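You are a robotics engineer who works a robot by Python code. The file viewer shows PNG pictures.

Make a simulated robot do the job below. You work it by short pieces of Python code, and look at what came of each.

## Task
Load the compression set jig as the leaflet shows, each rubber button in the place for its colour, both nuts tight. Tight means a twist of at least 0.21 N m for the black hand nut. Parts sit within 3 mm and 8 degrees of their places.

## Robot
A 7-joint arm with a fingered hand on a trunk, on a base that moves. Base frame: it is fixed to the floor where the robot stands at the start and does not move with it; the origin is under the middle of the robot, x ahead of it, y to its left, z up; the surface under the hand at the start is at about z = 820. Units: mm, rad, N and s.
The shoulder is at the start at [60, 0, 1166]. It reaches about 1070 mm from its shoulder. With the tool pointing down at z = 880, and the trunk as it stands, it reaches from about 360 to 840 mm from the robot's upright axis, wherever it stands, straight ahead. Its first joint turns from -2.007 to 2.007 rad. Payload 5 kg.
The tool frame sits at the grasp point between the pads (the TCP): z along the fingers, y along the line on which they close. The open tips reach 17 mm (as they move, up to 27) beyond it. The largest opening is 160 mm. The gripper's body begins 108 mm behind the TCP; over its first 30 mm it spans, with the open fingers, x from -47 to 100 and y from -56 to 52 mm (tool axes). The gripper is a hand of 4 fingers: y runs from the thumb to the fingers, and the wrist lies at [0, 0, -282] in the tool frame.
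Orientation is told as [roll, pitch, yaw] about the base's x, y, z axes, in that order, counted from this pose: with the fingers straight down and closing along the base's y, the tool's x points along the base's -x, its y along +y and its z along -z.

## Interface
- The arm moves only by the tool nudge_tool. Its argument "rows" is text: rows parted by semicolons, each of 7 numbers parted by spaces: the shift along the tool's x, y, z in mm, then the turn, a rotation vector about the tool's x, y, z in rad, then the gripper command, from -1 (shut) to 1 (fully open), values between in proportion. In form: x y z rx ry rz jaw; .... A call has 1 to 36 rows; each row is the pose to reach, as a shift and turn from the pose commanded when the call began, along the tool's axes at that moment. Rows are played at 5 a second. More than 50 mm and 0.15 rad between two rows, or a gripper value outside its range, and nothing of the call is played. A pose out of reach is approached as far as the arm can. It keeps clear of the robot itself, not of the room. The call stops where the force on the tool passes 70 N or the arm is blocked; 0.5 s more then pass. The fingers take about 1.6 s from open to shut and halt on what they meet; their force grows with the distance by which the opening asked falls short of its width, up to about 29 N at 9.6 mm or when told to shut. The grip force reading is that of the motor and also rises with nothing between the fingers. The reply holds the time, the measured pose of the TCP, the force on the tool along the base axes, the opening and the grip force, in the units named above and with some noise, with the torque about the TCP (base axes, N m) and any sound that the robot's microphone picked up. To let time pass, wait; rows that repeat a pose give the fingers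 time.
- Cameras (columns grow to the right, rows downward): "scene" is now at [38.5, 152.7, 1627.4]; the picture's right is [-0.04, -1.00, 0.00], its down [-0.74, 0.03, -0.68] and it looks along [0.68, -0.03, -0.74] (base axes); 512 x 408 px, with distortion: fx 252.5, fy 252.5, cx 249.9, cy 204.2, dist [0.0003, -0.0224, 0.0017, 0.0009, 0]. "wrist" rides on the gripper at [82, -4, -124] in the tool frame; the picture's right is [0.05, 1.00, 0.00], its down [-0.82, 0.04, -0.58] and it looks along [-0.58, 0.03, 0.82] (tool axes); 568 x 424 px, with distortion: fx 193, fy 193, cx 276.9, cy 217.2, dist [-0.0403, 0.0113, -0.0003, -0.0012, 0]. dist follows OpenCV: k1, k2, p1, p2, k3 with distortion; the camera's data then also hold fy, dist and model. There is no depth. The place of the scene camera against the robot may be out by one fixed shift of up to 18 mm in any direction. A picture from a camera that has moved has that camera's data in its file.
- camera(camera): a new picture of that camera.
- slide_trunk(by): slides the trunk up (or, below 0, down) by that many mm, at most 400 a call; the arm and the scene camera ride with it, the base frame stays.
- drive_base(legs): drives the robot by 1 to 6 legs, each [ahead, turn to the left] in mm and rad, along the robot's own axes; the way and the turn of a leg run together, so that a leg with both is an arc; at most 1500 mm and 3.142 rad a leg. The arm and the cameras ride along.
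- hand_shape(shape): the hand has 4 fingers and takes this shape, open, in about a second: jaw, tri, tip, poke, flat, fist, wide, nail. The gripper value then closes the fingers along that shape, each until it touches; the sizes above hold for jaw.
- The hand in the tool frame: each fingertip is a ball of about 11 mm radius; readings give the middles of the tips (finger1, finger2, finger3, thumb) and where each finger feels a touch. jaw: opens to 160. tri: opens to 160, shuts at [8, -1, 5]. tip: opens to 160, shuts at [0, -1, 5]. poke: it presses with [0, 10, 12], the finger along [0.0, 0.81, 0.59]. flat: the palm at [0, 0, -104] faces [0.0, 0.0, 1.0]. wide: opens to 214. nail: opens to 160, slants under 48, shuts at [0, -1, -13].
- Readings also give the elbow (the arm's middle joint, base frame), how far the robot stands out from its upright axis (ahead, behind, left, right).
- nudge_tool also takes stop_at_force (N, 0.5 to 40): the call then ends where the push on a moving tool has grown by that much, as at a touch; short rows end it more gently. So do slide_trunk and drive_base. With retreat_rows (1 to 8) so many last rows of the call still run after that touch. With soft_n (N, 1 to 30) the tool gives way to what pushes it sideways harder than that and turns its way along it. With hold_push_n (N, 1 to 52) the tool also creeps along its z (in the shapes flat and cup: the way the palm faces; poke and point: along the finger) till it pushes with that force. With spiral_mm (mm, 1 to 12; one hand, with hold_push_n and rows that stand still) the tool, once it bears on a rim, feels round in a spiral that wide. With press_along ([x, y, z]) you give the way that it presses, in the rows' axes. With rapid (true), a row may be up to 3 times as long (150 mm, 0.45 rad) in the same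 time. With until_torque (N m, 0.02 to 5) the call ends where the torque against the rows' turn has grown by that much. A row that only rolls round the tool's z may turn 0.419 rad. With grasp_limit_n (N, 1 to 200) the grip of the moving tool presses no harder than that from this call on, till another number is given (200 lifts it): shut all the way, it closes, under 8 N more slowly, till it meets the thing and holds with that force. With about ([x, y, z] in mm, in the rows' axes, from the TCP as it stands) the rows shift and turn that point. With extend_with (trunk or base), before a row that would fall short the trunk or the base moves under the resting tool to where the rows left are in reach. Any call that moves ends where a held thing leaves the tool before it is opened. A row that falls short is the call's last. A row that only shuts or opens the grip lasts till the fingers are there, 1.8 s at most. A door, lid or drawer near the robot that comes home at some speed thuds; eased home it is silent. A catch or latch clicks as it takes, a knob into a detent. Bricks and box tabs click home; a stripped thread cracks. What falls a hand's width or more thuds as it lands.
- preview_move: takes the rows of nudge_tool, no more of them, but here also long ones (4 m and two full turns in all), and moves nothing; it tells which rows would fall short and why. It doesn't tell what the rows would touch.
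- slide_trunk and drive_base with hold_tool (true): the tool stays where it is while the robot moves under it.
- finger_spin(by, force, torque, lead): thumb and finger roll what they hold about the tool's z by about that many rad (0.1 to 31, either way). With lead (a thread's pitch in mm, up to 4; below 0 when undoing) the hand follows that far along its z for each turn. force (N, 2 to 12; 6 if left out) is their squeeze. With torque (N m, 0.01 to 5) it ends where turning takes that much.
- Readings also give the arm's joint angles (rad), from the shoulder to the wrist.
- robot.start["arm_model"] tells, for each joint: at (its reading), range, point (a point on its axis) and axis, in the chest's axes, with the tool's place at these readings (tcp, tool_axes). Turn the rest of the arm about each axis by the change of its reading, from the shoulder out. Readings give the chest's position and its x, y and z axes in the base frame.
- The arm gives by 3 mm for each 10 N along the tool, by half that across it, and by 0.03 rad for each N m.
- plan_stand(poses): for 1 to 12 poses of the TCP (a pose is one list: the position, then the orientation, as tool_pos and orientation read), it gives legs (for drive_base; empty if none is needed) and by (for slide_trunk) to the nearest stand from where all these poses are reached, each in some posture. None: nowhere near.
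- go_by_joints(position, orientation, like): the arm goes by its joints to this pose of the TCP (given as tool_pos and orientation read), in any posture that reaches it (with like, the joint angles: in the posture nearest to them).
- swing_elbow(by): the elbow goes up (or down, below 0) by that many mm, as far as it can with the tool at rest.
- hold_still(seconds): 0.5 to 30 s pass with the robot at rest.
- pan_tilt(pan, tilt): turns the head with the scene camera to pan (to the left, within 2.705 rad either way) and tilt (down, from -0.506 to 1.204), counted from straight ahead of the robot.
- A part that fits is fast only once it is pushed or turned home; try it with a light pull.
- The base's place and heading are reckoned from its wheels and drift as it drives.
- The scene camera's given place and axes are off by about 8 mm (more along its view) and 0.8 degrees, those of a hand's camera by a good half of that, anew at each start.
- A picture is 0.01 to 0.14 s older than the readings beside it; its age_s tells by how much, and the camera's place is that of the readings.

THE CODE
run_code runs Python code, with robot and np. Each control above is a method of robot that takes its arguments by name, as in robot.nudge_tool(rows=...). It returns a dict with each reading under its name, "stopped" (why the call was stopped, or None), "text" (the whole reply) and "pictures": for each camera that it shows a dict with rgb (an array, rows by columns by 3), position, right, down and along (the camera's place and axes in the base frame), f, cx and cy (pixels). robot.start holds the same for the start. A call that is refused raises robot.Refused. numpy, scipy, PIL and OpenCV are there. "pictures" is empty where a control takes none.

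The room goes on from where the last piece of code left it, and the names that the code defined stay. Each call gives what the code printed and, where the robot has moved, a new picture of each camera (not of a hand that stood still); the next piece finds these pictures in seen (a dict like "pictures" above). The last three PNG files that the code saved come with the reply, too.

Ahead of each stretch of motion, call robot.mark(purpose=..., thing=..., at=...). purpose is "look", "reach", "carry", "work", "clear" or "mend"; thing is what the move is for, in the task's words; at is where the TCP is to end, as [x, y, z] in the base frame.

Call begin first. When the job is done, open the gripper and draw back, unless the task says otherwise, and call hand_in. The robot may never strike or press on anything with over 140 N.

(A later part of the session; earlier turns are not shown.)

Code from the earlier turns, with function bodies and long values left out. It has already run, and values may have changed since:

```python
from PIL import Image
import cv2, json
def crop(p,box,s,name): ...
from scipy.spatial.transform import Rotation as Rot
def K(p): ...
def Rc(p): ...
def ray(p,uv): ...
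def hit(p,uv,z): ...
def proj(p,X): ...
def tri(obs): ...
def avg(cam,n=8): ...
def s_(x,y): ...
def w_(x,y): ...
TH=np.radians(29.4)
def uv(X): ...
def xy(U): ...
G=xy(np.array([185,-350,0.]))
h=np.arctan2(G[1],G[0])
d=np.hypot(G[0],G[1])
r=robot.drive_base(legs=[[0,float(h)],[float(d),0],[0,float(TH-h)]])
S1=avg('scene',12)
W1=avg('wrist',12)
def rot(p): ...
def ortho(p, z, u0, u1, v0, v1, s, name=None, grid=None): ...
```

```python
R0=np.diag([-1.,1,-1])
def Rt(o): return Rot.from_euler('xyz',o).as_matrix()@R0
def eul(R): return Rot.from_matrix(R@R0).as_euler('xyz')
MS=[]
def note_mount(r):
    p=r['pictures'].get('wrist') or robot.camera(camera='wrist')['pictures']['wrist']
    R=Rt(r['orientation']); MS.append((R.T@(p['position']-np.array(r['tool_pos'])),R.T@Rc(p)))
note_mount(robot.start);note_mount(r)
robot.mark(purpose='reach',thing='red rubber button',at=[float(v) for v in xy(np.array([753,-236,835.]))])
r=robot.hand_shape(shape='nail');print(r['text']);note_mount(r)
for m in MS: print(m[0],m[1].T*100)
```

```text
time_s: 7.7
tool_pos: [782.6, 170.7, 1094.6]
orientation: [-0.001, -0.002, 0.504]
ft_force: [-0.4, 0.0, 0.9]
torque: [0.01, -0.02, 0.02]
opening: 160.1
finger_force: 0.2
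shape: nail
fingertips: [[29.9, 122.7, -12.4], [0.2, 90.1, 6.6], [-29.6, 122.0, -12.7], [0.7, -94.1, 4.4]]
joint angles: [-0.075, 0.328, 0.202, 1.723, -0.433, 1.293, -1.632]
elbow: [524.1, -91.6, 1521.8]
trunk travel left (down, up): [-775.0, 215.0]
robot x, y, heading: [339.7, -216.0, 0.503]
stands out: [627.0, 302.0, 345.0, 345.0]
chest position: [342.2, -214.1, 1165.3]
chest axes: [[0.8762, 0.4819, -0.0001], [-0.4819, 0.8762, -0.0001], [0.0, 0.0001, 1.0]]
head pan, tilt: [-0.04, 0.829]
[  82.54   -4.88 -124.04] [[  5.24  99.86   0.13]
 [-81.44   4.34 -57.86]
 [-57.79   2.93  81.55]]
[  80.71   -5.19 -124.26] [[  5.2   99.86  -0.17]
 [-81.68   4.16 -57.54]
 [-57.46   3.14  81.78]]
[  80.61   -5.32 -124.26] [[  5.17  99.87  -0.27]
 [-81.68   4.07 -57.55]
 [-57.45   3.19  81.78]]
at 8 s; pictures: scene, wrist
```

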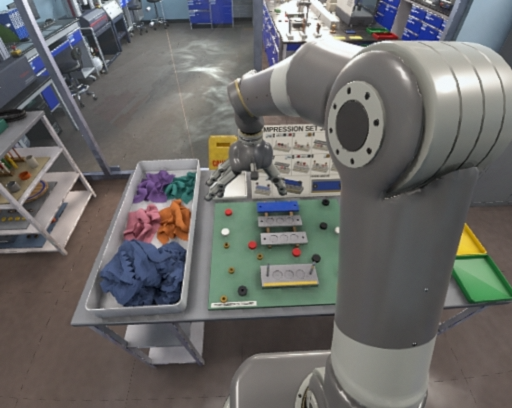

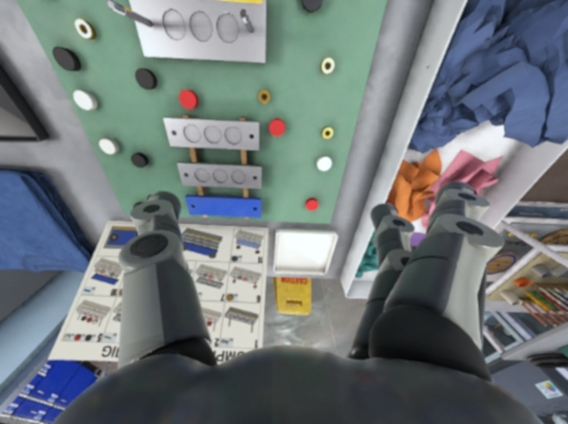

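```python
Rs=np.array(robot.start['arm_model']['tool_axes']).T
Rs=Rot.from_matrix(Rs).as_matrix()
p0=robot.start['pictures']['wrist']
MR=Rot.from_matrix(Rs.T@Rc(p0)).as_matrix(); MP=Rs.T@(p0['position']-np.array([572.0,126.3,1094.6]))
print(MP,MR.T)
RZ=Rot.from_euler('z',TH).as_matrix()
def tool_of(p):
    R=Rot.from_matrix(Rc(p)).as_matrix()@MR.T; return np.array(p['position'])-R@MP,R
def pose():
    return tool_of(robot.camera(camera='wrist')['pictures']['wrist'])
def Ry(yaw): return Rt([0,0,TH+np.radians(yaw)])
def show():
    P,R=pose(); e=eul(RZ.T@R); print('TCP uvz',uv(P),'rpy deg',np.degrees(e))
def g_(w): return float(np.clip(w/80-1,-1,1))
STATE={'g':1.0}
def rows_txt(seq,base=None):
    P0,Rb=base or pose(); out=[]
    for P,R,g in seq:
        d=Rb.T@(P-P0); w=Rot.from_matrix(Rb.T@R).as_rotvec()
        out.append('%.2f %.2f %.2f %.4f %.4f %.4f %.4f'%(*d,*w,g))
    return '; '.join(out)
def path(way,step=40,rstep=0.135,blend=25,end=8,start=14,base=None):
    """way: list of (uvz, R, opening or None); rounded corners, eased ends"""
    P0,Rb=base or pose()
    Ps=[P0]+[xy(np.array(w[0],float)) for w in way]; Rr=[Rb]+[w[1] for w in way]
    gs=[STATE['g']]
    for w in way: gs.append(gs[-1] if w[2] is None else g_(w[2]))
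    pts=[];rv=[];gg=[]
    for i in range(len(way)):
        dv=Rot.from_matrix(Rr[i].T@Rr[i+1]).as_rotvec()
        L=max(np.linalg.norm(Ps[i+1]-Ps[i]),np.linalg.norm(dv)/rstep*step,1); n=int(np.ceil(L))
        for t in np.arange(n)/n:
            pts.append(Ps[i]+(Ps[i+1]-Ps[i])*t); rv.append(Rr[i]@Rot.from_rotvec(dv*t).as_matrix()); gg.append(gs[i]+(gs[i+1]-gs[i])*t)
    pts.append(Ps[-1]);rv.append(Rr[-1]);gg.append(gs[-1])
    pts=np.array(pts);N=len(pts);sm=pts.copy()
    for i in range(N):
        k=int(min(blend,i,N-1-i)); sm[i]=pts[i-k:i+k+1].mean(0)
    s=0;idx=[]
    while s<N-1:
        v=min(step,start+1.0*s,end+0.55*(N-1-s)); s=min(N-1,s+v)
        if N-1-s<2: s=N-1
        idx.append(int(round(s)))
    return [(sm[i],rv[i],gg[i]) for i in idx]
LOG=[]
def play(seq,quiet=False,**kw):
    assert len(seq)<=36,len(seq)
    r=robot.nudge_tool(rows=rows_txt(seq),**kw); STATE['g']=seq[-1][2]; STATE['r']=r; LOG.append(r)
    if not quiet:
        print('rows',len(seq),'t',r['time_s'],'stopped',r['stopped'],'F',r['ft_force'],'T',r['torque'],'open',r['opening'],'ff',r['finger_force'])
        print('  tips',r['fingertips'],'q',r['joint angles'])
        known=('time_s','tool_pos','orientation','ft_force','torque','opening','finger_force','shape','fingertips','joint angles','elbow','trunk travel','robot x','stands out','chest','head pan')
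        for l in r['text'].split('\n'):
            if not l.startswith(known): print('  >',l)
        show()
    return r
def prev(seq): print(robot.preview_move(rows=rows_txt(seq))['text'])
def mark(purpose,thing,U): robot.mark(purpose=purpose,thing=thing,at=[float(v) for v in xy(np.array(U,float))])
show()
seq=path([((753,-236,950),Ry(-90),42)]);print(len(seq));prev(seq)
mark('reach','red rubber button',(753,-236,825))
r=play(seq)
W2=avg('wrist');S2=avg('scene')
crop(rot(W2),(0,0,568,424),2.2,'a.png')
```

```text
[  81.86   -4.46 -124.13] [[ 0.05  1.    0.  ]
 [-0.82  0.04 -0.58]
 [-0.58  0.03  0.82]]
TCP uvz [ 766.63 -235.8  1094.6 ] rpy deg [ 0.18 -0.01 -0.5 ]
13
every row is in reach
fingertips at the last pose, as now bent (base frame): [[862.0, 250.0, 963.0], [849.0, 208.0, 944.0], [891.0, 198.0, 963.0], [689.0, 119.0, 946.0]]
rows 13 t 10.8 stopped None F [-0.5, -0.3, -0.6] T [0.0, -0.01, -0.03] open 45.0 ff 0.1
  tips [[29.5, 122.7, -11.7], [0.5, 28.2, -12.7], [-30.3, 122.4, -11.8], [0.7, -33.7, -11.4]] q [-0.316, 0.49, -0.079, 1.892, -0.19, 0.894, -0.033]
  > joints allow a turn about the tool's z of: [4.712, -3.491]
TCP uvz [ 752.33 -235.92  950.43] rpy deg [ -0.07  -0.39 -89.83]
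at 11 s; pictures: scene, wrist, a.png
```

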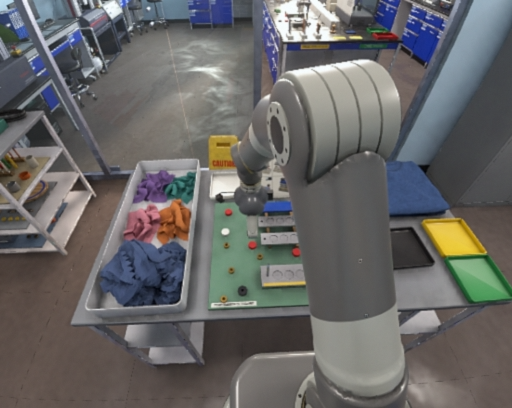

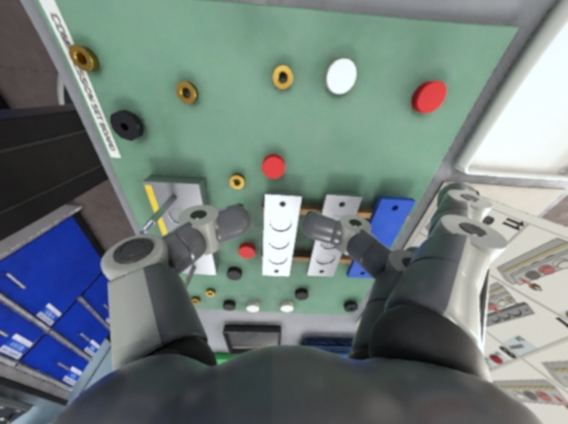

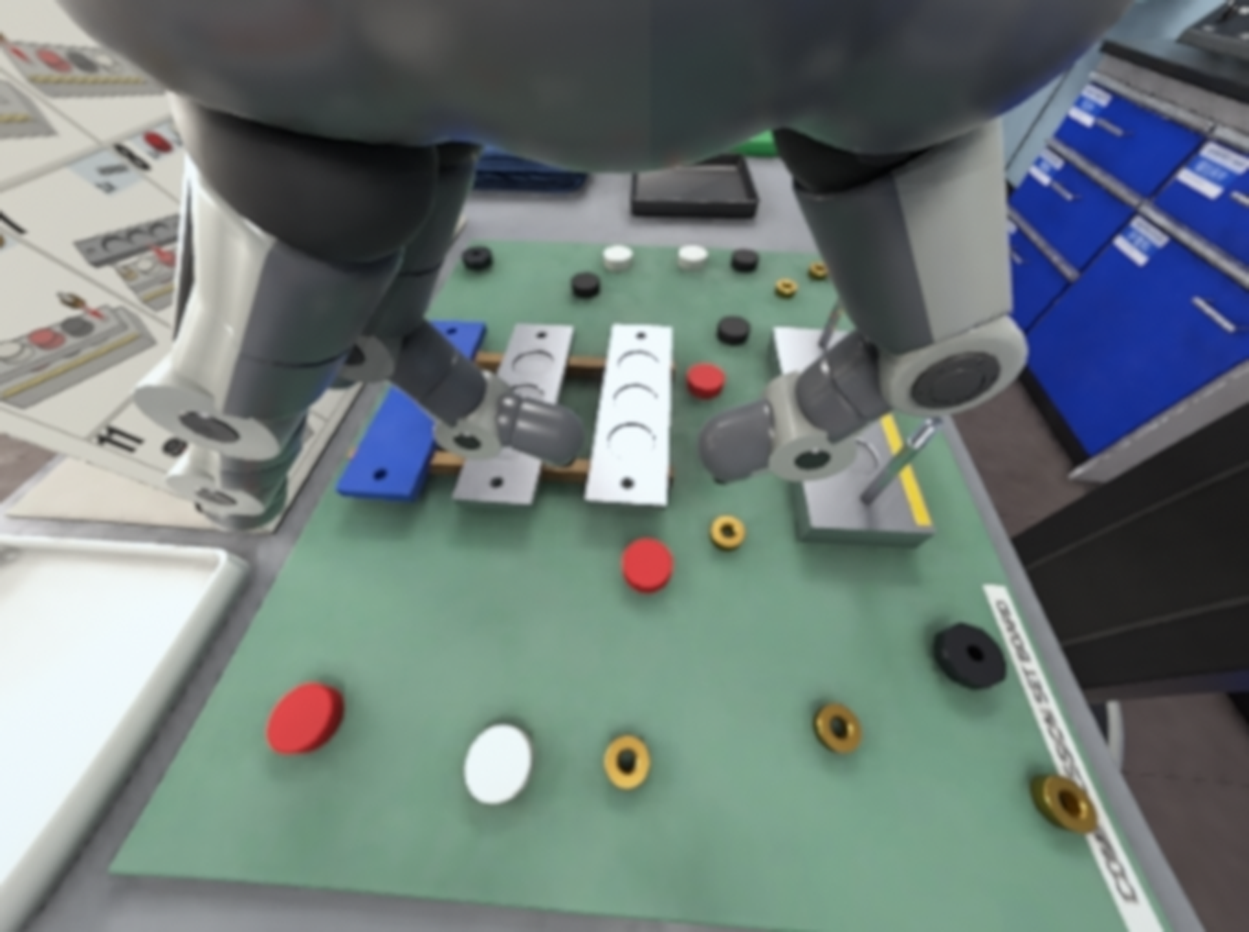

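```python
from scipy.ndimage import map_coordinates
from scipy.optimize import least_squares
CAL={'x':np.zeros(6)}   # correction of the wrist camera on its mount: shift (cam axes, mm), turn (rad)
def cam(p,x=None):
    x=CAL['x'] if x is None else x
    R=Rot.from_matrix(Rc(p)).as_matrix()
    return RZ.T@(np.array(p['position'])+R@x[:3]), RZ.T@R@Rot.from_rotvec(x[3:6]).as_matrix()
def pj(p,U,x=None,c=None):
    C,R=c or cam(p,x); Y=(np.atleast_2d(U)-C)@R; a=Y[:,0]/Y[:,2]; b=Y[:,1]/Y[:,2]
    k1,k2,p1,p2,k3=p['dist']; r2=a*a+b*b; k=1+k1*r2+k2*r2*r2
    return np.stack([p['f']*(a*k+2*p1*a*b+p2*(r2+2*a*a))+p['cx'],p['fy']*(b*k+p1*(r2+2*b*b)+2*p2*a*b)+p['cy']],1)
def bp(p,px,z,x=None):
    C,R=cam(p,x); n=cv2.undistortPointsIter(np.array(px,float).reshape(-1,1,2),K(p),np.array(p['dist'],float),None,None,(3,50,1e-9))[:,0]
    d=np.c_[n,np.ones(len(n))]@R.T; return (C+d*((z-C[2])/d[:,2])[:,None]).squeeze()
def orth(p,z,u0,u1,v0,v1,s,name=None,grid=None,marks=()):
    us=u1-(np.arange(int((u1-u0)*s))+.5)/s; vs=v1-(np.arange(int((v1-v0)*s))+.5)/s
    V,U=np.meshgrid(vs,us); m=pj(p,np.stack([U.ravel(),V.ravel(),np.full(U.size,z)],1)).reshape(*U.shape,2).astype('f4')
    im=cv2.remap(p['rgb'],m[...,0],m[...,1],cv2.INTER_CUBIC)
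    if grid:
        for u in np.arange(np.ceil(u0/grid)*grid,u1,grid):
            yy=int((u1-u)*s); cv2.line(im,(0,yy),(12,yy),(255,255,0),1); cv2.putText(im,str(int(u)),(14,yy+4),0,.4,(255,255,0))
        for v in np.arange(np.ceil(v0/grid)*grid,v1,grid):
            xx=int((v1-v)*s); cv2.line(im,(xx,0),(xx,12),(255,255,0),1); cv2.putText(im,str(int(v)),(xx-16,24),0,.4,(255,255,0))
    for (u,v,rr) in marks: cv2.circle(im,(int(((v1-v)*s-.5)*16),int(((u1-u)*s-.5)*16)),int(rr*s*16),(0,255,255),1,cv2.LINE_AA,4)
    if name: Image.fromarray(im).save(name)
    return im
def pick(p,z,u0,u1,v0,v1,s,xy_): # pixel of an ortho picture -> camera pixel
    return pj(p,[u1-(xy_[1]+.5)/s,v1-(xy_[0]+.5)/s,z])[0]
orth(W2,833,510,1000,-620,-80,2.2,'a.png',50)
crop(rot(W2),(200,150,460,300),5,'b.png')
```

```text
at 11 s; pictures: a.png, b.png
```

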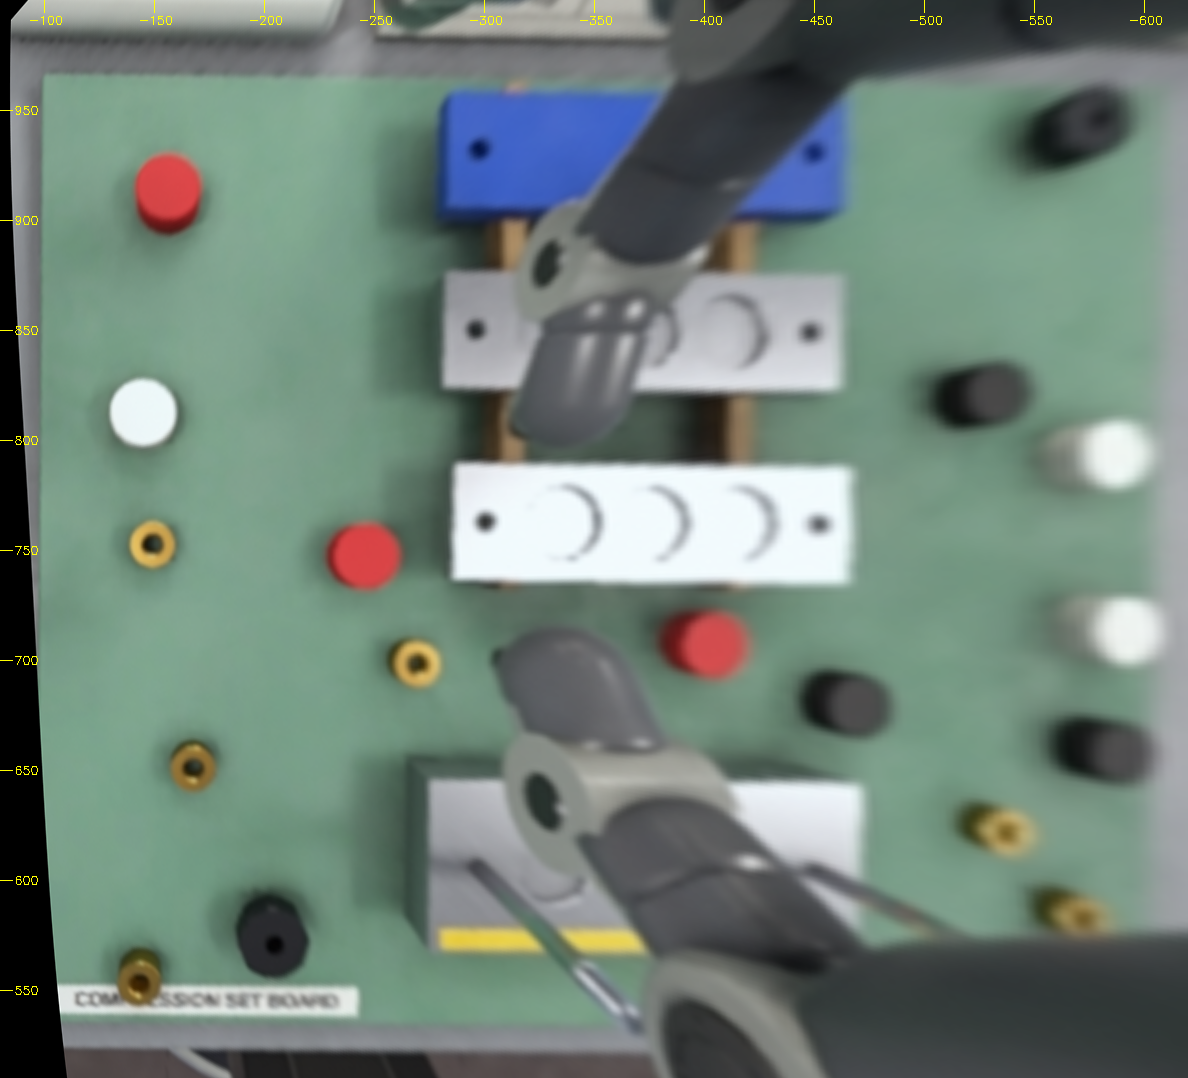

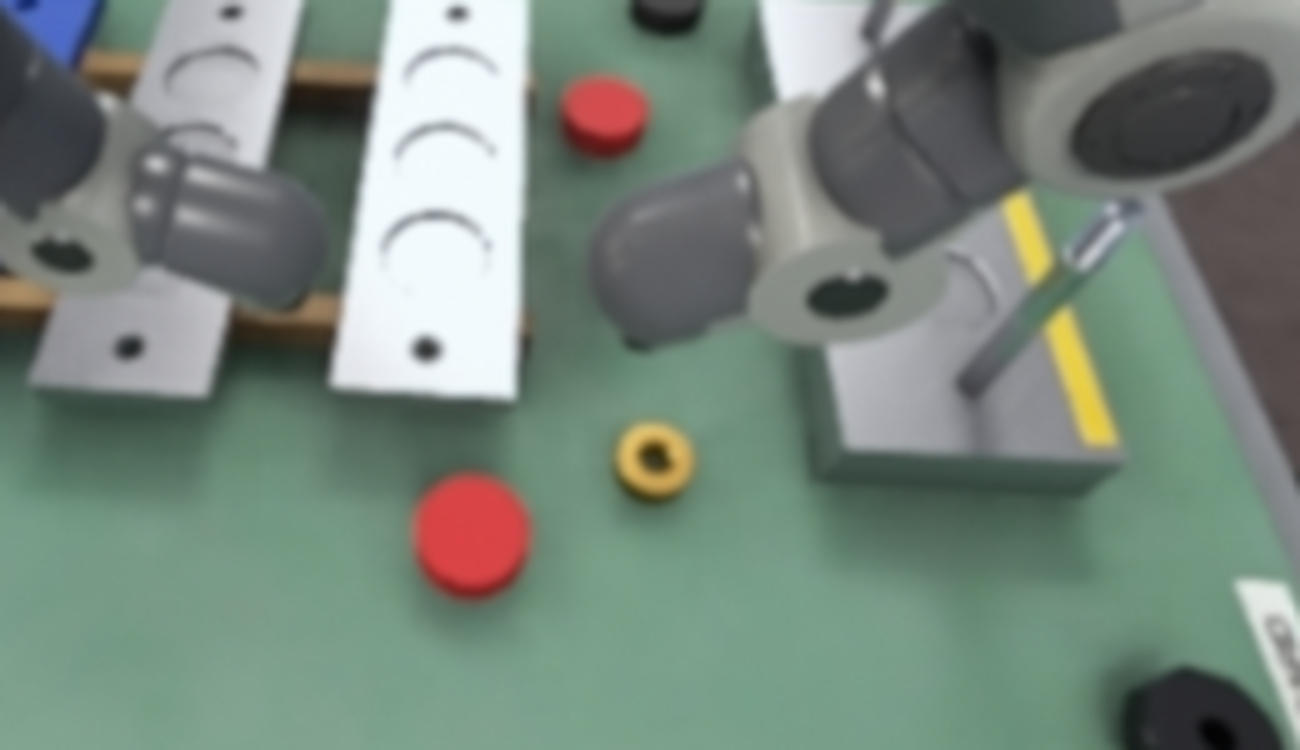

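```python
a1={'bL':(442,189),'bR':(765,193),'p2L':(440,362),'p2R':(762,366),'p1L':(449,548),'p1R':(771,551),'p1a':(419,492),'p1b':(803,496),'p1c':(803,607),'p1d':(418,604),'p2a':(409,308),'p2b':(793,311),'p2c':(792,423),'p2d':(407,418),'ja':(394,797),'jb':(812,800),'sL':(440,879),'sR':(761,882),'tL':(463,917),'sp3':(134,575),'sp4':(397,693),'sp2':(174,798),'sp5':(983,860),'whiteL':(123,443),'red2':(345,586),'white2':(1081,486),'white3':(1095,659),'mat':(31,110)}
a2={'bL':(479,149),'bR':(814,152),'p2L':(476,329),'p2R':(811,331),'p1L':(485,521),'p1R':(819,524),'p1a':(454,463),'p1b':(853,467),'p1c':(852,583),'p1d':(452,579),'p2a':(444,271),'p2b':(844,274),'p2c':(843,391),'p2d':(442,388),'ja':(429,779),'jb':(864,785),'sL':(477,864),'sR':(812,870),'tL':(637,1027),'sp3':(152,544),'sp4':(417,663),'sp2':(193,767),'sp5':(1006,832),'whiteL':(143,412),'red2':(368,556),'white2':(1117,454),'white3':(1128,631),'mat':(44,74)}
OBS=[(W1,k,pick(W1,833,560,1020,-640,-80,2.2,q)) for k,q in a1.items()]+[(W2,k,pick(W2,833,510,1000,-620,-80,2.2,q)) for k,q in a2.items()]
names=list(a1)
def ba0():
    X0=np.array([bp(W1,[o[2] for o in OBS if o[1]==k][0],835) for k in names])
    def f(x):
        X=x[6:].reshape(-1,3); cs={id(p):cam(p,x[:6]) for p in (W1,W2)}
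        e=[(pj(p,X[names.index(k)],c=cs[id(p)])[0]-q)/0.3 for p,k,q in OBS]
        z=lambda ks:(lambda a:a-a.mean())(np.array([X[names.index(k),2] for k in ks]))/0.3
        return np.concatenate(e+[x[:3]/3,x[3:6]/0.006,z(['p2L','p2R','p1L','p1R','p1a','p1b','p1c','p1d','p2a','p2b','p2c','p2d']),z(['sp2','sp3','sp4','sp5']),z(['whiteL','red2','white2','white3'])])
    s=least_squares(f,np.r_[np.zeros(6),X0.ravel()],loss='soft_l1')
    cov=np.linalg.inv(s.jac.T@s.jac)
    print(s.x[:3],np.degrees(s.x[3:6]),'sd',np.sqrt(np.diag(cov))[:3],np.degrees(np.sqrt(np.diag(cov))[3:6]),'rms',np.sqrt(np.mean(s.fun**2)))
    for k,X in zip(names,s.x[6:].reshape(-1,3)): print(k,X)
    return s.x[:6]
CAL['x']=ba0()
```

```text
[ 1.17 -5.29 -2.37] [-0.06 -0.26 -0.22] sd [0.92 2.95 4.07] [0.09 0.28 0.37] rms 0.3152123605859036
bL [ 916.15 -280.24  851.4 ]
bR [ 915.41 -420.42  850.97]
p2L [ 841.33 -279.21  851.63]
p2R [ 840.38 -418.84  851.65]
p1L [ 761.24 -283.23  851.63]
p1R [ 760.1  -422.72  851.66]
p1a [ 785.43 -270.21  851.63]
p1b [ 783.91 -436.65  851.67]
p1c [ 735.7  -436.57  851.68]
p1d [ 737.02 -269.67  851.61]
p2a [ 865.21 -265.76  851.63]
p2b [ 864.14 -432.33  851.66]
p2c [ 815.53 -431.98  851.68]
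p2d [ 816.86 -265.07  851.65]
ja [ 653.77 -259.57  852.72]
jb [ 652.43 -438.57  854.79]
sL [ 618.6  -279.31  853.34]
sR [ 617.48 -416.35  855.49]
tL [ 617.91 -278.71  928.03]
sp3 [ 751.88 -144.    837.68]
sp4 [ 699.13 -261.71  837.69]
sp2 [ 652.52 -162.21  837.65]
sp5 [ 624.19 -525.08  837.68]
whiteL [ 809.47 -140.09  841.11]
red2 [ 746.58 -238.46  841.11]
white2 [ 791.52 -566.6   841.1 ]
white3 [ 714.23 -572.69  841.09]
mat [966.25 -94.56 829.69]
at 11 s; pictures: none, as the robot has not moved
```

```python
def toolray(p,px,x=None):
    x=CAL['x'] if x is None else x
    n=cv2.undistortPointsIter(np.array(px,float).reshape(-1,1,2),K(p),np.array(p['dist'],float),None,None,(3,50,1e-9))[:,0]
    return MP+MR@x[:3], np.c_[n,np.ones(len(n))]@(MR@Rot.from_rotvec(x[3:6]).as_matrix()).T
def toolpt(p,px,ax,val,x=None):
    C,d=toolray(p,px,x); return (C+d*((val-C[ax])/d[:,ax])[:,None]).squeeze()
def pjt(p,T,x=None):
    x=CAL['x'] if x is None else x
    return pj(p,T,c=(MP+MR@x[:3],MR@Rot.from_rotvec(x[3:6]).as_matrix()))
def unrot(box,s,q): return (567-(box[0]+(q[0]+.5)/s-.5),423-(box[1]+(q[1]+.5)/s-.5))
B=(200,150)
for n,q,xx in [('th disc',(847,296),13),('th disc2',(1170,120),14),('th ball',(660,255),0),('th nail',(637,345),0),('f disc',(62,254),13),('f ball',(265,232),0),('f nail',(285,305),0)]:
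    print(n,toolpt(W2,unrot(B,5,q),0,xx),toolpt(W2,unrot(B,5,q),0,xx,np.zeros(6)))
def draw_tips(p,tips,name,box=(200,150,360,270),s=8,extra=()):
    im=cv2.resize(p['rgb'][box[1]:box[3],box[0]:box[2]],None,fx=s,fy=s,interpolation=cv2.INTER_CUBIC)
    C=MP+MR@CAL['x'][:3]
    for t in tips:
        t=np.array(t);d=(t-C)/np.linalg.norm(t-C);a=np.cross(d,[0,0,1]);a/=np.linalg.norm(a);b=np.cross(d,a)
        ph=np.linspace(0,6.3,40)[:,None]
        for q in pjt(p,t+11*(a*np.cos(ph)+b*np.sin(ph))): cv2.circle(im,(int((q[0]-box[0]+.5)*s),int((q[1]-box[1]+.5)*s)),1,(0,255,255),-1)
    for q in extra: cv2.circle(im,(int((q[0]-box[0]+.5)*s),int((q[1]-box[1]+.5)*s)),1,(255,0,255),-1)
    Image.fromarray(im).save(name)
draw_tips(W2,[r['fingertips'][1],r['fingertips'][3]],'a.png')
```

```text
th disc [ 13.   -52.9  -18.28] [ 13.   -49.53 -26.89]
th disc2 [ 14.   -74.16 -53.56] [ 14.   -69.29 -59.51]
th ball [  0.   -30.84  -8.3 ] [  0.   -29.38 -16.48]
th nail [  0.   -31.58  17.24] [  0.   -29.94   7.49]
f disc [ 13.    52.14 -19.55] [ 13.    47.59 -28.69]
f ball [ 0.   28.19 -9.53] [  0.    25.87 -17.98]
f nail [ 0.   27.82 10.02] [ 0.   25.64  0.36]
at 11 s; pictures: a.png
```

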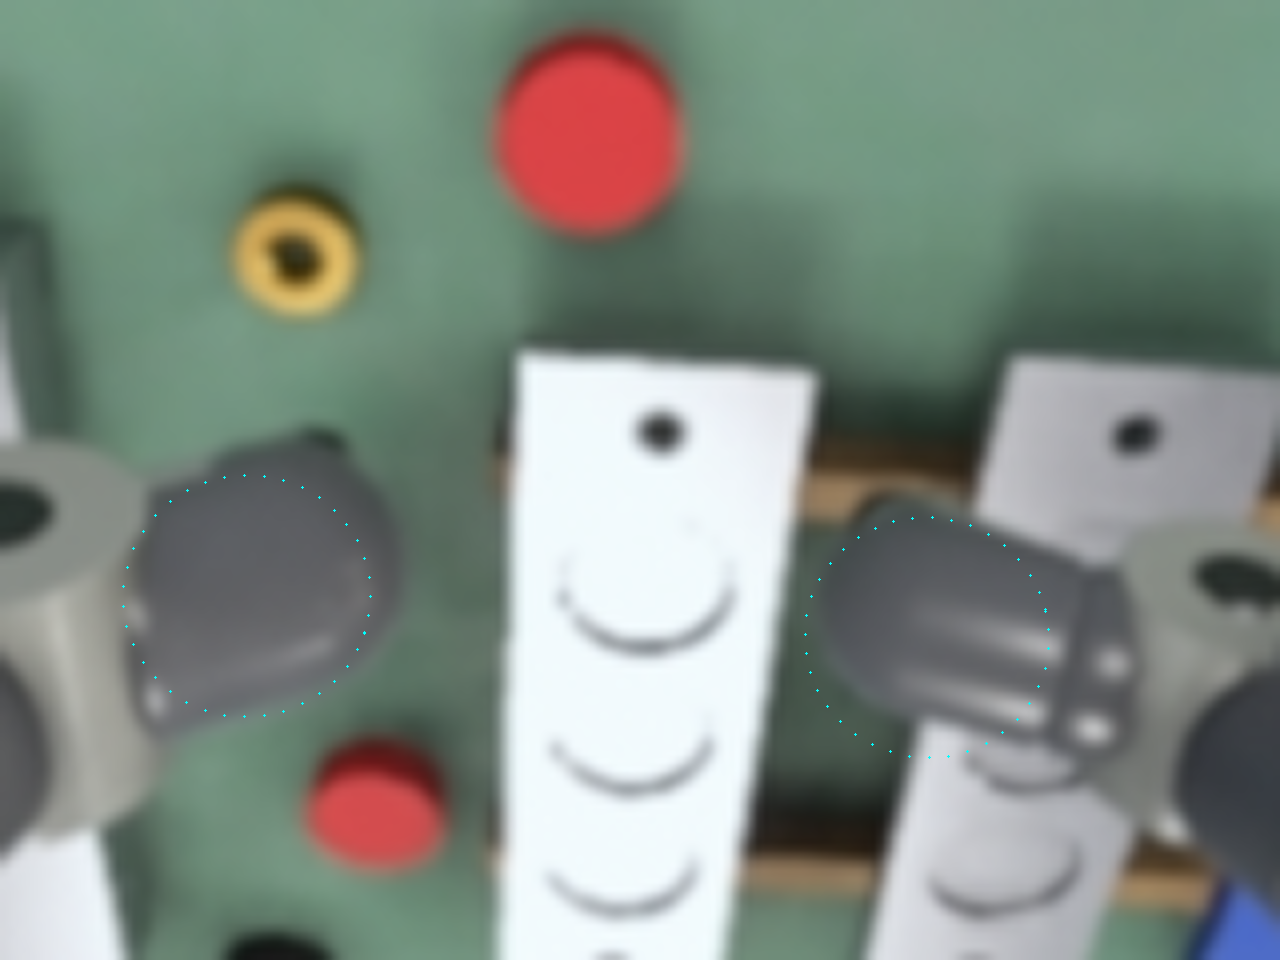

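```python
for n,q,xx in [('idle disc1',(213,497),43),('idle disc2',(210,425),43)]:
    print(n,toolpt(W2,unrot((0,0),2.2,q),0,xx))
print(robot.preview_move(rows='0 0 0 0 0 0 %f'%STATE['g'])['text'])
ZM=828.6
# places from W2/W1 with the fitted camera
def from2(q,z): 
    x=CAL['x'];CAL['x']=np.zeros(6);px=pick(W2,833,510,1000,-620,-80,2.2,q);CAL['x']=x;return bp(W2,px,z)
for k,q,h in [('redL',(168,186),12.5),('red3',(715,645),12.5),('blk1',(860,707),12.5),('blk2',(1000,392),12.5),('blk3',(1120,752),12.5),('sp1',(139,983),9.4),('sp6',(1082,918),9.4),('nutA',(274,944),12),('nutB',(1100,118),12)]:
    print(k,from2(q,ZM+h))
def s1pt(q,z): return uv(hit(S1,q,z))
crop(S2,(170,150,330,320),6,'a.png')
for n,q,z in [('laundry rim near',(184,306),890),('laundry rim far',(199,162),890),('laundry bottom',(192,290),825)]: print(n,s1pt(q,z))
print('laundry W1',bp(W1,(445,50),890),bp(W1,(345,285),890),bp(W1,(445,50),860),bp(W1,(345,285),860))
print('tray W2',bp(W2,(455,168),845),bp(W2,(560,10),845),bp(W2,(455,168),835))
print('tray W1',bp(W1,(275,230),845),bp(W1,(337,233),845),bp(W1,(275,230),835))
print('leaflet',bp(W1,(265,228),828),bp(W1,(108,221),828))
```

```text
idle disc1 [ 43.   104.18 -32.67]
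idle disc2 [ 43.    78.89 -62.68]
every row is in reach
fingertips at the last pose, as now bent (base frame): [[862.0, 250.0, 962.0], [794.0, 178.0, 963.0], [891.0, 198.0, 962.0], [742.0, 148.0, 961.0]]
redL [ 907.65 -150.97  841.1 ]
red3 [ 707.66 -390.74  841.1 ]
blk1 [ 680.45 -454.6   841.1 ]
blk2 [ 818.42 -514.81  841.1 ]
blk3 [ 660.65 -569.14  841.1 ]
sp1 [ 556.51 -138.27  838.  ]
sp6 [ 585.31 -558.62  838.  ]
nutA [ 575.83 -197.77  840.6 ]
nutB [ 938.12 -558.24  840.6 ]
laundry rim near [518.18 -26.51 890.  ]
laundry rim far [1187.6   -12.18  890.  ]
laundry bottom [594.63 -30.73 825.  ]
laundry W1 [630.95 -20.54 890.  ] [1133.82  -29.01  890.  ] [626.57  -0.58 860.  ] [1175.49   -9.83  860.  ]
tray W2 [ 973.95 -221.74  845.  ] [975.98 -88.53 845.  ] [ 983.84 -225.    835.  ]
tray W1 [ 981.59 -231.72  845.  ] [983.91 -75.31 845.  ] [ 989.72 -231.54  835.  ]
leaflet [ 990.04 -257.41  828.  ] [ 987.63 -663.17  828.  ]
at 11 s; pictures: scene, wrist, a.png
```

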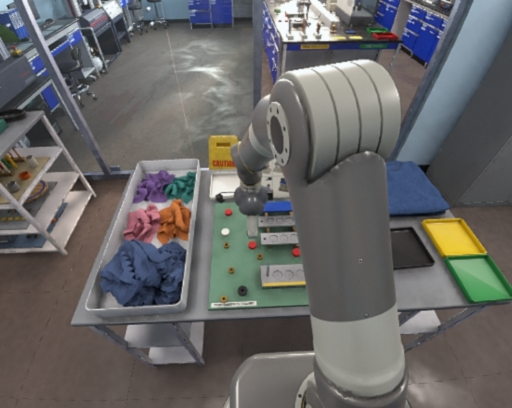

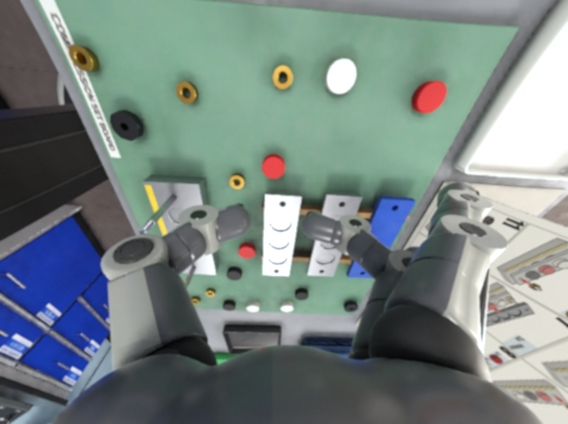

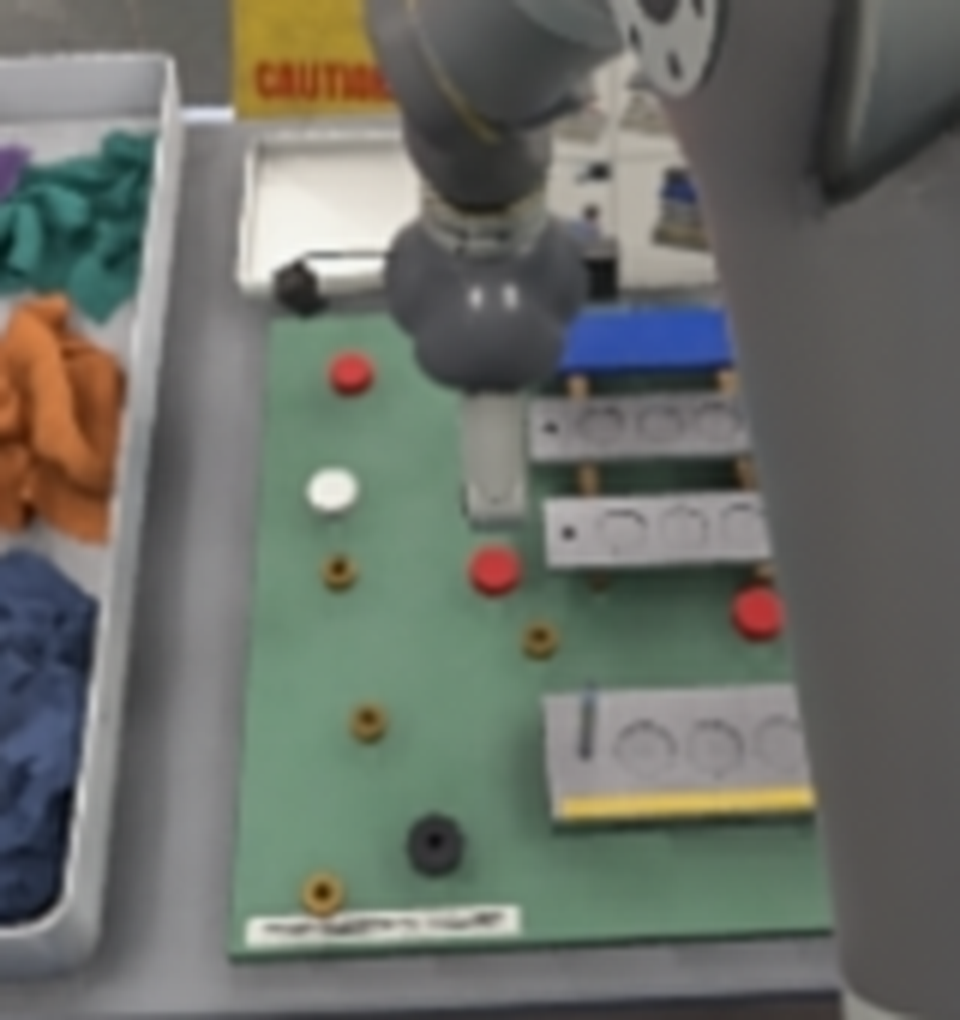

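```python
PARTS={'redL':[907.6,-151],'red2':[746.6,-238.5],'red3':[707.7,-390.7],'whiteL':[809.5,-140.1],'white2':[791.5,-566.6],'white3':[714.2,-572.7],'blk1':[680.4,-454.6],'blk2':[818.4,-514.8],'blk3':[660.6,-569.1],
'sp1':[556.5,-138.3],'sp2':[652.5,-162.2],'sp3':[751.9,-144],'sp4':[699.1,-261.7],'sp5':[624.2,-525.1],'sp6':[585.3,-558.6],'nutA':[575.8,-197.8],'nutB':[938.1,-558.2]}
def dims(k): return (10.5,9.4) if k.startswith('sp') else (16.5,13) if k.startswith('nut') else (14.5,12.5)
BOX={'p1':(736,785,-437,-270,23),'p2':(816,865,-432.5,-265,23),'pb':(891,940,-434,-267,23),'jig':(582,654,-438,-259,25.5),'bat1':(732,952,-308,-295,17),'bat2':(732,952,-406,-393,17),
'laundry':(490,1200,-35,300,70),'wtray':(975,1110,-235,-75,20),'leaf':(987,1200,-665,-255,8),'leaf2':(1005,1200,-665,-255,40),'leaf3':(1020,1200,-665,-255,70),'leaf4':(1040,1200,-665,-255,120),'leaf5':(1060,1200,-665,-255,300),'btray':(640,850,-850,-655,25)}
STUD=[(618.5,-279),(617.5,-419)]
def hand_balls(w,shape='nail'):
    B=[]
    def seg(a,b,r0,r1,n=5):
        for t in np.linspace(0,1,n): B.append([*(np.array(a)*(1-t)+np.array(b)*t),r0*(1-t)+r1*t])
    hw=w/2+9
    for s in(1,-1):
        if shape=='nail':
            seg((0,s*hw-2.5,-11),(0,s*(hw+23)-1,-19),12,15,4); seg((0,s*(hw+23)-1,-19),(0,s*(hw*.5+59),-53),15,19); seg((0,s*(hw*.5+59),-53),(0,s*40,-105),18,20)
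        else:
            seg((0,s*(hw+3)-1,6),(0,s*(hw+19),-14),11,15,4); seg((0,s*(hw+19),-14),(0,s*(hw*.5+52),-50),15,19); seg((0,s*(hw*.5+52),-50),(0,s*40,-105),18,20)
    for x in(30,-30):
        seg((x,122.5,-12),(x,104,-33),12,15,3);seg((x,104,-33),(x,79,-63),15,17,4);seg((x,79,-63),(x,45,-105),16,16)
    B.append([88,-4,-124,20]);B.append([0,0,-150,55])
    return np.array(B)
def clear(k,yaw,w,shape='nail',at=None,h=None,skip=()):
    B=hand_balls(w,shape); R=RZ.T@Ry(yaw); c=at if at is not None else PARTS[k]
    h=(1 if shape=='nail' else 17) if h is None else h
    X=B[:,:3]@R.T+np.array([c[0],c[1],h]); rr=B[:,3]; best=(99,None)
    def upd(dh,dz,n):
        nonlocal best
        d=(np.hypot(np.maximum(dh,0),np.maximum(dz,0))-rr).min()
        if d<best[0]: best=(d,n)
    for n,c2 in PARTS.items():
        if n==k or n in skip: continue
        r_,hh=dims(n); upd(np.hypot(X[:,0]-c2[0],X[:,1]-c2[1])-r_,X[:,2]-hh,n)
    for c2 in STUD: upd(np.hypot(X[:,0]-c2[0],X[:,1]-c2[1])-3,X[:,2]-100,'stud')
    for n,b in BOX.items():
        if n in skip: continue
        upd(np.hypot(np.maximum(0,np.maximum(b[0]-X[:,0],X[:,0]-b[1])),np.maximum(0,np.maximum(b[2]-X[:,1],X[:,1]-b[3]))),X[:,2]-b[4],n)
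    return best
def table(ks,shape='nail',skip=(),yaws=range(-250,80,10)):
    print('      '+' '.join('%4d'%y for y in yaws))
    for k in ks:
        print('%-6s'%k+' '.join('%4.0f'%min(30,clear(k,y,2*dims(k)[0]+12,shape,skip=skip)[0]) for y in yaws))
table(PARTS);table(PARTS,'tip')
```

```text
-250 -240 -230 -220 -210 -200 -190 -180 -170 -160 -150 -140 -130 -120 -110 -100  -90  -80  -70  -60  -50  -40  -30  -20  -10    0   10   20   30   40   50   60   70
redL    -1    3    0  -11   -5  -13  -13  -12  -13  -13  -11  -12  -12  -12  -12  -12  -12  -12  -12  -12  -12  -12  -12  -14  -14  -12  -14  -14  -12   -9    2    2   -2
red2   -14  -14  -14  -14   -7  -13  -15  -15  -15  -15  -15  -15  -14  -13  -13  -13  -13   -5   -6   -7  -11  -10   -5  -11  -15  -15  -15  -15  -15  -15  -12   -8   -8
red3   -15  -15  -15  -15  -13   -7   -4    2    5   -4  -12  -15  -15  -15  -15  -15  -15  -15  -15  -15  -15  -15  -13  -13  -13  -13   -9  -14  -14  -15  -15  -15  -15
whiteL  -3    2  -11  -10   -3  -11  -12  -10   -3  -12   -8   -0   13    2   -2   -4   -6   -6   -3    3   -9  -14  -15  -15  -15  -14  -15  -15  -15  -14   -9    6    2
white2 -11  -11  -14  -14  -14  -14  -14  -14  -14  -14  -14  -14   -6    7    2   -8   -2   -2   -7    4   -4   -8   -9   -9   -8   -5    2   -8   -3    4   11    5   -9
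white3  -5   -5  -14  -14  -14  -14  -14  -14  -14  -14  -14  -14  -14  -14   -9  -11  -11  -11  -12    2  -11  -10    3    1    0  -11   -9   -5  -11   -4    2   -3   -9
blk1   -10   -9   -4   -3  -10  -11   -5  -11  -10   -9  -15  -15  -15  -19  -15   -9   -5  -12  -13  -13  -13  -13  -13  -13   -7  -14  -14  -14  -14  -15  -15  -19  -15
blk2   -11    2  -11  -10   -9   -9   -7   -1    2    3    7    7  -12  -12    2  -12  -12    7   -1  -13  -12  -12  -13  -13  -12  -13  -13  -13  -13  -13  -13  -13    4
blk3    -5    2   10   10   -4  -14  -14  -14  -14  -14  -14  -14  -14  -12   -9  -11   -9  -11  -12    2    9    6  -10  -11   -7  -11  -10   -6   -4   -5   -4   -4   -9
sp1     30   30   29   23   16    8    1  -12   -8   -8  -12   -4    4    3    6    8    3    7   19    4  -10  -14  -15  -15  -15  -15  -15  -15  -15  -14   -6   11   19
sp2      6    5  -12  -14  -14  -14  -14  -14  -14   -5  -10  -11   -1  -11  -11    3    3    8    3    3    8    2   -6  -10  -11   -7  -11  -10   -6    2    9    3    6
sp3     -7   -2    5   -8   -4  -11  -12   -8  -12  -11   -7   -1    7    4   -3   -7   -8   -7   -7   -1   -5  -12  -14  -14  -14  -14  -14  -14  -14  -12   -5    4   -3
sp4    -15  -15  -14  -14  -14  -14  -14   -7  -13  -13  -13  -13  -14  -15  -15  -15  -15  -15  -15  -13  -12   -8   -4   -0   -8    1   -5    1   -6  -12  -15  -15  -15
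sp5     -2   -5   -6   -5   -3    3   -3   -5    1   -7   -8   -8   -7   -5   -1   -2    5    4   -2   -6   -6   -6  -13  -14  -14  -14  -14  -15  -14   -9   -8   -6    1
sp6     -2   -6   -6   -6   -3    3    9   11   -8  -13   -7  -12  -13   -4  -11   -4   -9  -11   -2   -9   -6   -5  -12  -12   -7  -12  -12   -5   14   23   15    7    2
nutA     6    6   11   18   18    1  -14  -14  -16  -14  -14  -14  -14   -9   -2   -6   12   12    9    9   12   15   21   11    1   -9  -12  -11   -7   -1    5   14   24
nutB   -12  -10   -4    3   -6   -1   -5   -5   -3  -14  -15  -16  -16  -17  -17  -17  -16  -17  -17  -17  -16  -16  -15  -14  -12  -10   -6  -12   -9    2  -11  -11  -12
      -250 -240 -230 -220 -210 -200 -190 -180 -170 -160 -150 -140 -130 -120 -110 -100  -90  -80  -70  -60  -50  -40  -30  -20  -10    0   10   20   30   40   50   60   70
redL     9   13    2   -6   -3   -6   -6   -6   -6   -6   -5   -3   -3   -3   -3   -3   -3   -3   -3   -3   -3   -9  -12  -14  -14  -12  -14  -14  -12   -9    2   13    9
red2    -8   -8   -8   -8   -6  -10  -12  -12  -12  -12  -12  -12   -9   -6   -6   -6   -5   -0   -3   -3   -1    1   -4  -10  -12  -12  -12  -12  -12  -12  -10   -4    3
red3   -12  -12  -13  -12   -7   -1    5   10    6   -1   -7  -12  -12  -12  -12  -12  -12  -12  -12  -12  -12  -12   -7   -6   -6   -6   -7   -8   -8  -12  -12  -12  -12
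whiteL   4    8    5    5   -1    1   -6   -6   -1   -6   -5    1   15   12    6    2   -0    0    3    6   -9  -14  -15  -15  -15  -14  -15  -15  -15  -14   -9    6    7
white2   5   -8   -8   -8   -8   -8   -8   -8   -8   -8   -8   -8    4   16    9    5    9    7    5    7    2   -2   -4   -3   -5   -3    3   -5   -2    6   17   12    5
white3  -1    4   -8   -8   -8   -8   -8   -8   -8   -8   -8   -8   -8   -8   -5   -7   -7   -6   -1    5    5    5    4    2    9    2    5    6    5    6    6    0   -4
blk1    -2    1    5    6    3    3    5    5    4   -4   -9  -14  -14  -16  -12   -5    2   -1   -6   -6   -6   -6   -6   -6   -4   -8   -8   -8  -12  -14  -14  -16  -12
blk2     5    7    2   -2   -4   -3   -0    5    3    3    8   13    4    4    9    4    4   13    0   -6   -6   -3   -6   -6   -5   -6   -6   -6   -6   -6   -6   -1   11
blk3    -1    5   11   18    3   -8   -8   -8   -8   -8   -8   -8   -8   -8   -4   -6   -7   -5   -1    5   11   15    5    5   -6   -3    4   -5   -1    0    2   -0   -5
sp1     30   30   30   24   18   12    6   -8   -6   -0   -8   -4    7   14   16   18   14   18   21    4  -10  -14  -15  -15  -15  -15  -15  -15  -15  -14   -6   12   21
sp2     15   10   -7   -8  -11   -8   -8  -11   -8    1    5    5    0    5    5   13   13   17   13   14   13    2   -6  -10  -11   -7  -11  -10   -6    2   13   14   16
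sp3      1    4   10    8    9   -6   -6   -5   -6   -6   -4    1    8    9    4    0   -1   -1    1    5   -5  -12  -14  -14  -14  -14  -14  -14  -14  -12   -5    9    3
sp4     -9  -15  -10   -8   -8   -8   -8   -3   -6   -6   -6   -6   -7  -10  -12  -12   -9   -9   -9   -6   -3    1    5   10    8   11    8    7    1   -3   -7  -11  -12
sp5      3    0   -1   -0    3    7   -3   -4    3   -6   -2   -2   -1    2    6    8   12    7    2   -1   -2   -1   -6   -8  -13   -8   -8  -15   -8   -3   -2    2    6
sp6      2   -1   -2   -1    2    6   12   13   -6   -8   -5   -8   -8   -2    5    6    5    5    3    0   -1   -4   -8   -8   -6   -8   -8   -1   18   27   21   15   12
nutA    17   17   20   25   21    8   -8   -8  -16   -8   -8   -9  -14   -1    9    8   19   20   17   17   20   25   21   13    5   -1   -2   -0    2    7   14   21   27
nutB    -3   -2    2   11   -5    6    6    5    4  -14  -14  -16  -16  -16  -16  -16  -16  -16  -16  -16  -16  -16  -14  -14   -6   -6   -3   -6   -5    3    5    1   -3
at 11 s; pictures: none, as the robot has not moved
```

```python
for y in range(-256,-228,3): print(y,clear('redL',y,41))
for y in range(-184,-162,3): print(y,clear('red3',y,41))
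for y in range(-90,-70,3): print(y,clear('blk2',y,41))
for y in (-265,-260,-250,-90): print(y,clear('x',y,38,at=(618,-312),h=26.5,skip=('jig',)))
```

```text
-256 (np.float64(-2.4307655028733777), 'wtray')
-253 (np.float64(-1.7828274555165127), 'wtray')
-250 (np.float64(-0.9917233597914006), 'wtray')
-247 (np.float64(-0.052922463577221635), 'wtray')
-244 (np.float64(1.0363355707310085), 'wtray')
-241 (np.float64(2.2769006905427034), 'wtray')
-238 (np.float64(3.6677960253072577), 'wtray')
-235 (np.float64(5.206438956199065), 'wtray')
-232 (np.float64(2.9411466644052098), 'p2')
-229 (np.float64(-1.008518458020319), 'p2')
-184 (np.float64(-0.5826903449553438), 'blk1')
-181 (np.float64(1.4773697041084155), 'blk1')
-178 (np.float64(3.710579129014679), 'blk1')
-175 (np.float64(6.072932310195981), 'blk1')
-172 (np.float64(6.648670513216921), 'p1')
-169 (np.float64(3.9567661860703645), 'p1')
-166 (np.float64(1.2606450511327125), 'p1')
-163 (np.float64(-1.4326138408470754), 'p1')
-90 (np.float64(-11.999999999999996), 'nutB')
-87 (np.float64(-8.207858035350682), 'nutB')
-84 (np.float64(-1.6104788685253375), 'nutB')
-81 (np.float64(4.927049769466716), 'nutB')
-78 (np.float64(10.155515326901682), 'nutB')
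-75 (np.float64(8.11689218626907), 'pb')
-72 (np.float64(2.4137227002142936), 'pb')
-265 (np.float64(27.173458452419354), 'stud')
-260 (np.float64(25.495797089199193), 'stud')
-250 (np.float64(21.08812583872235), 'stud')
-90 (np.float64(3.5), 'p1')
at 11 s; pictures: none, as the robot has not moved
```

```python
mark('reach','red rubber button',(707.7,-390.7,830))
seq=path([((707.7,-390.7,925),Ry(-173),42),((707.7,-390.7,868),Ry(-173),42)])
r=play(seq)
W3=avg('wrist')
crop(rot(W3),(100,60,470,400),3.2,'a.png')
orth(W3,ZM+12.5,560,800,-600,-200,3,'b.png',20,[(*PARTS[k],dims(k)[0]) for k in PARTS]);
```

```text
rows 14 t 14.0 stopped None F [0.2, 0.5, -0.4] T [0.0, 0.03, -0.03] open 39.3 ff 0.0
  tips [[28.9, 123.9, -15.6], [0.4, 31.2, -10.4], [-29.7, 124.4, -14.9], [0.0, -34.5, -13.8]] q [-0.248, 0.578, -0.363, 2.101, 0.251, 0.614, 0.864]
  > joints allow a turn about the tool's z of: [3.316, -4.887]
TCP uvz [ 706.56 -390.22  867.13] rpy deg [  -0.31    0.09 -173.09]
at 14 s; pictures: scene, wrist, a.png, b.png
```

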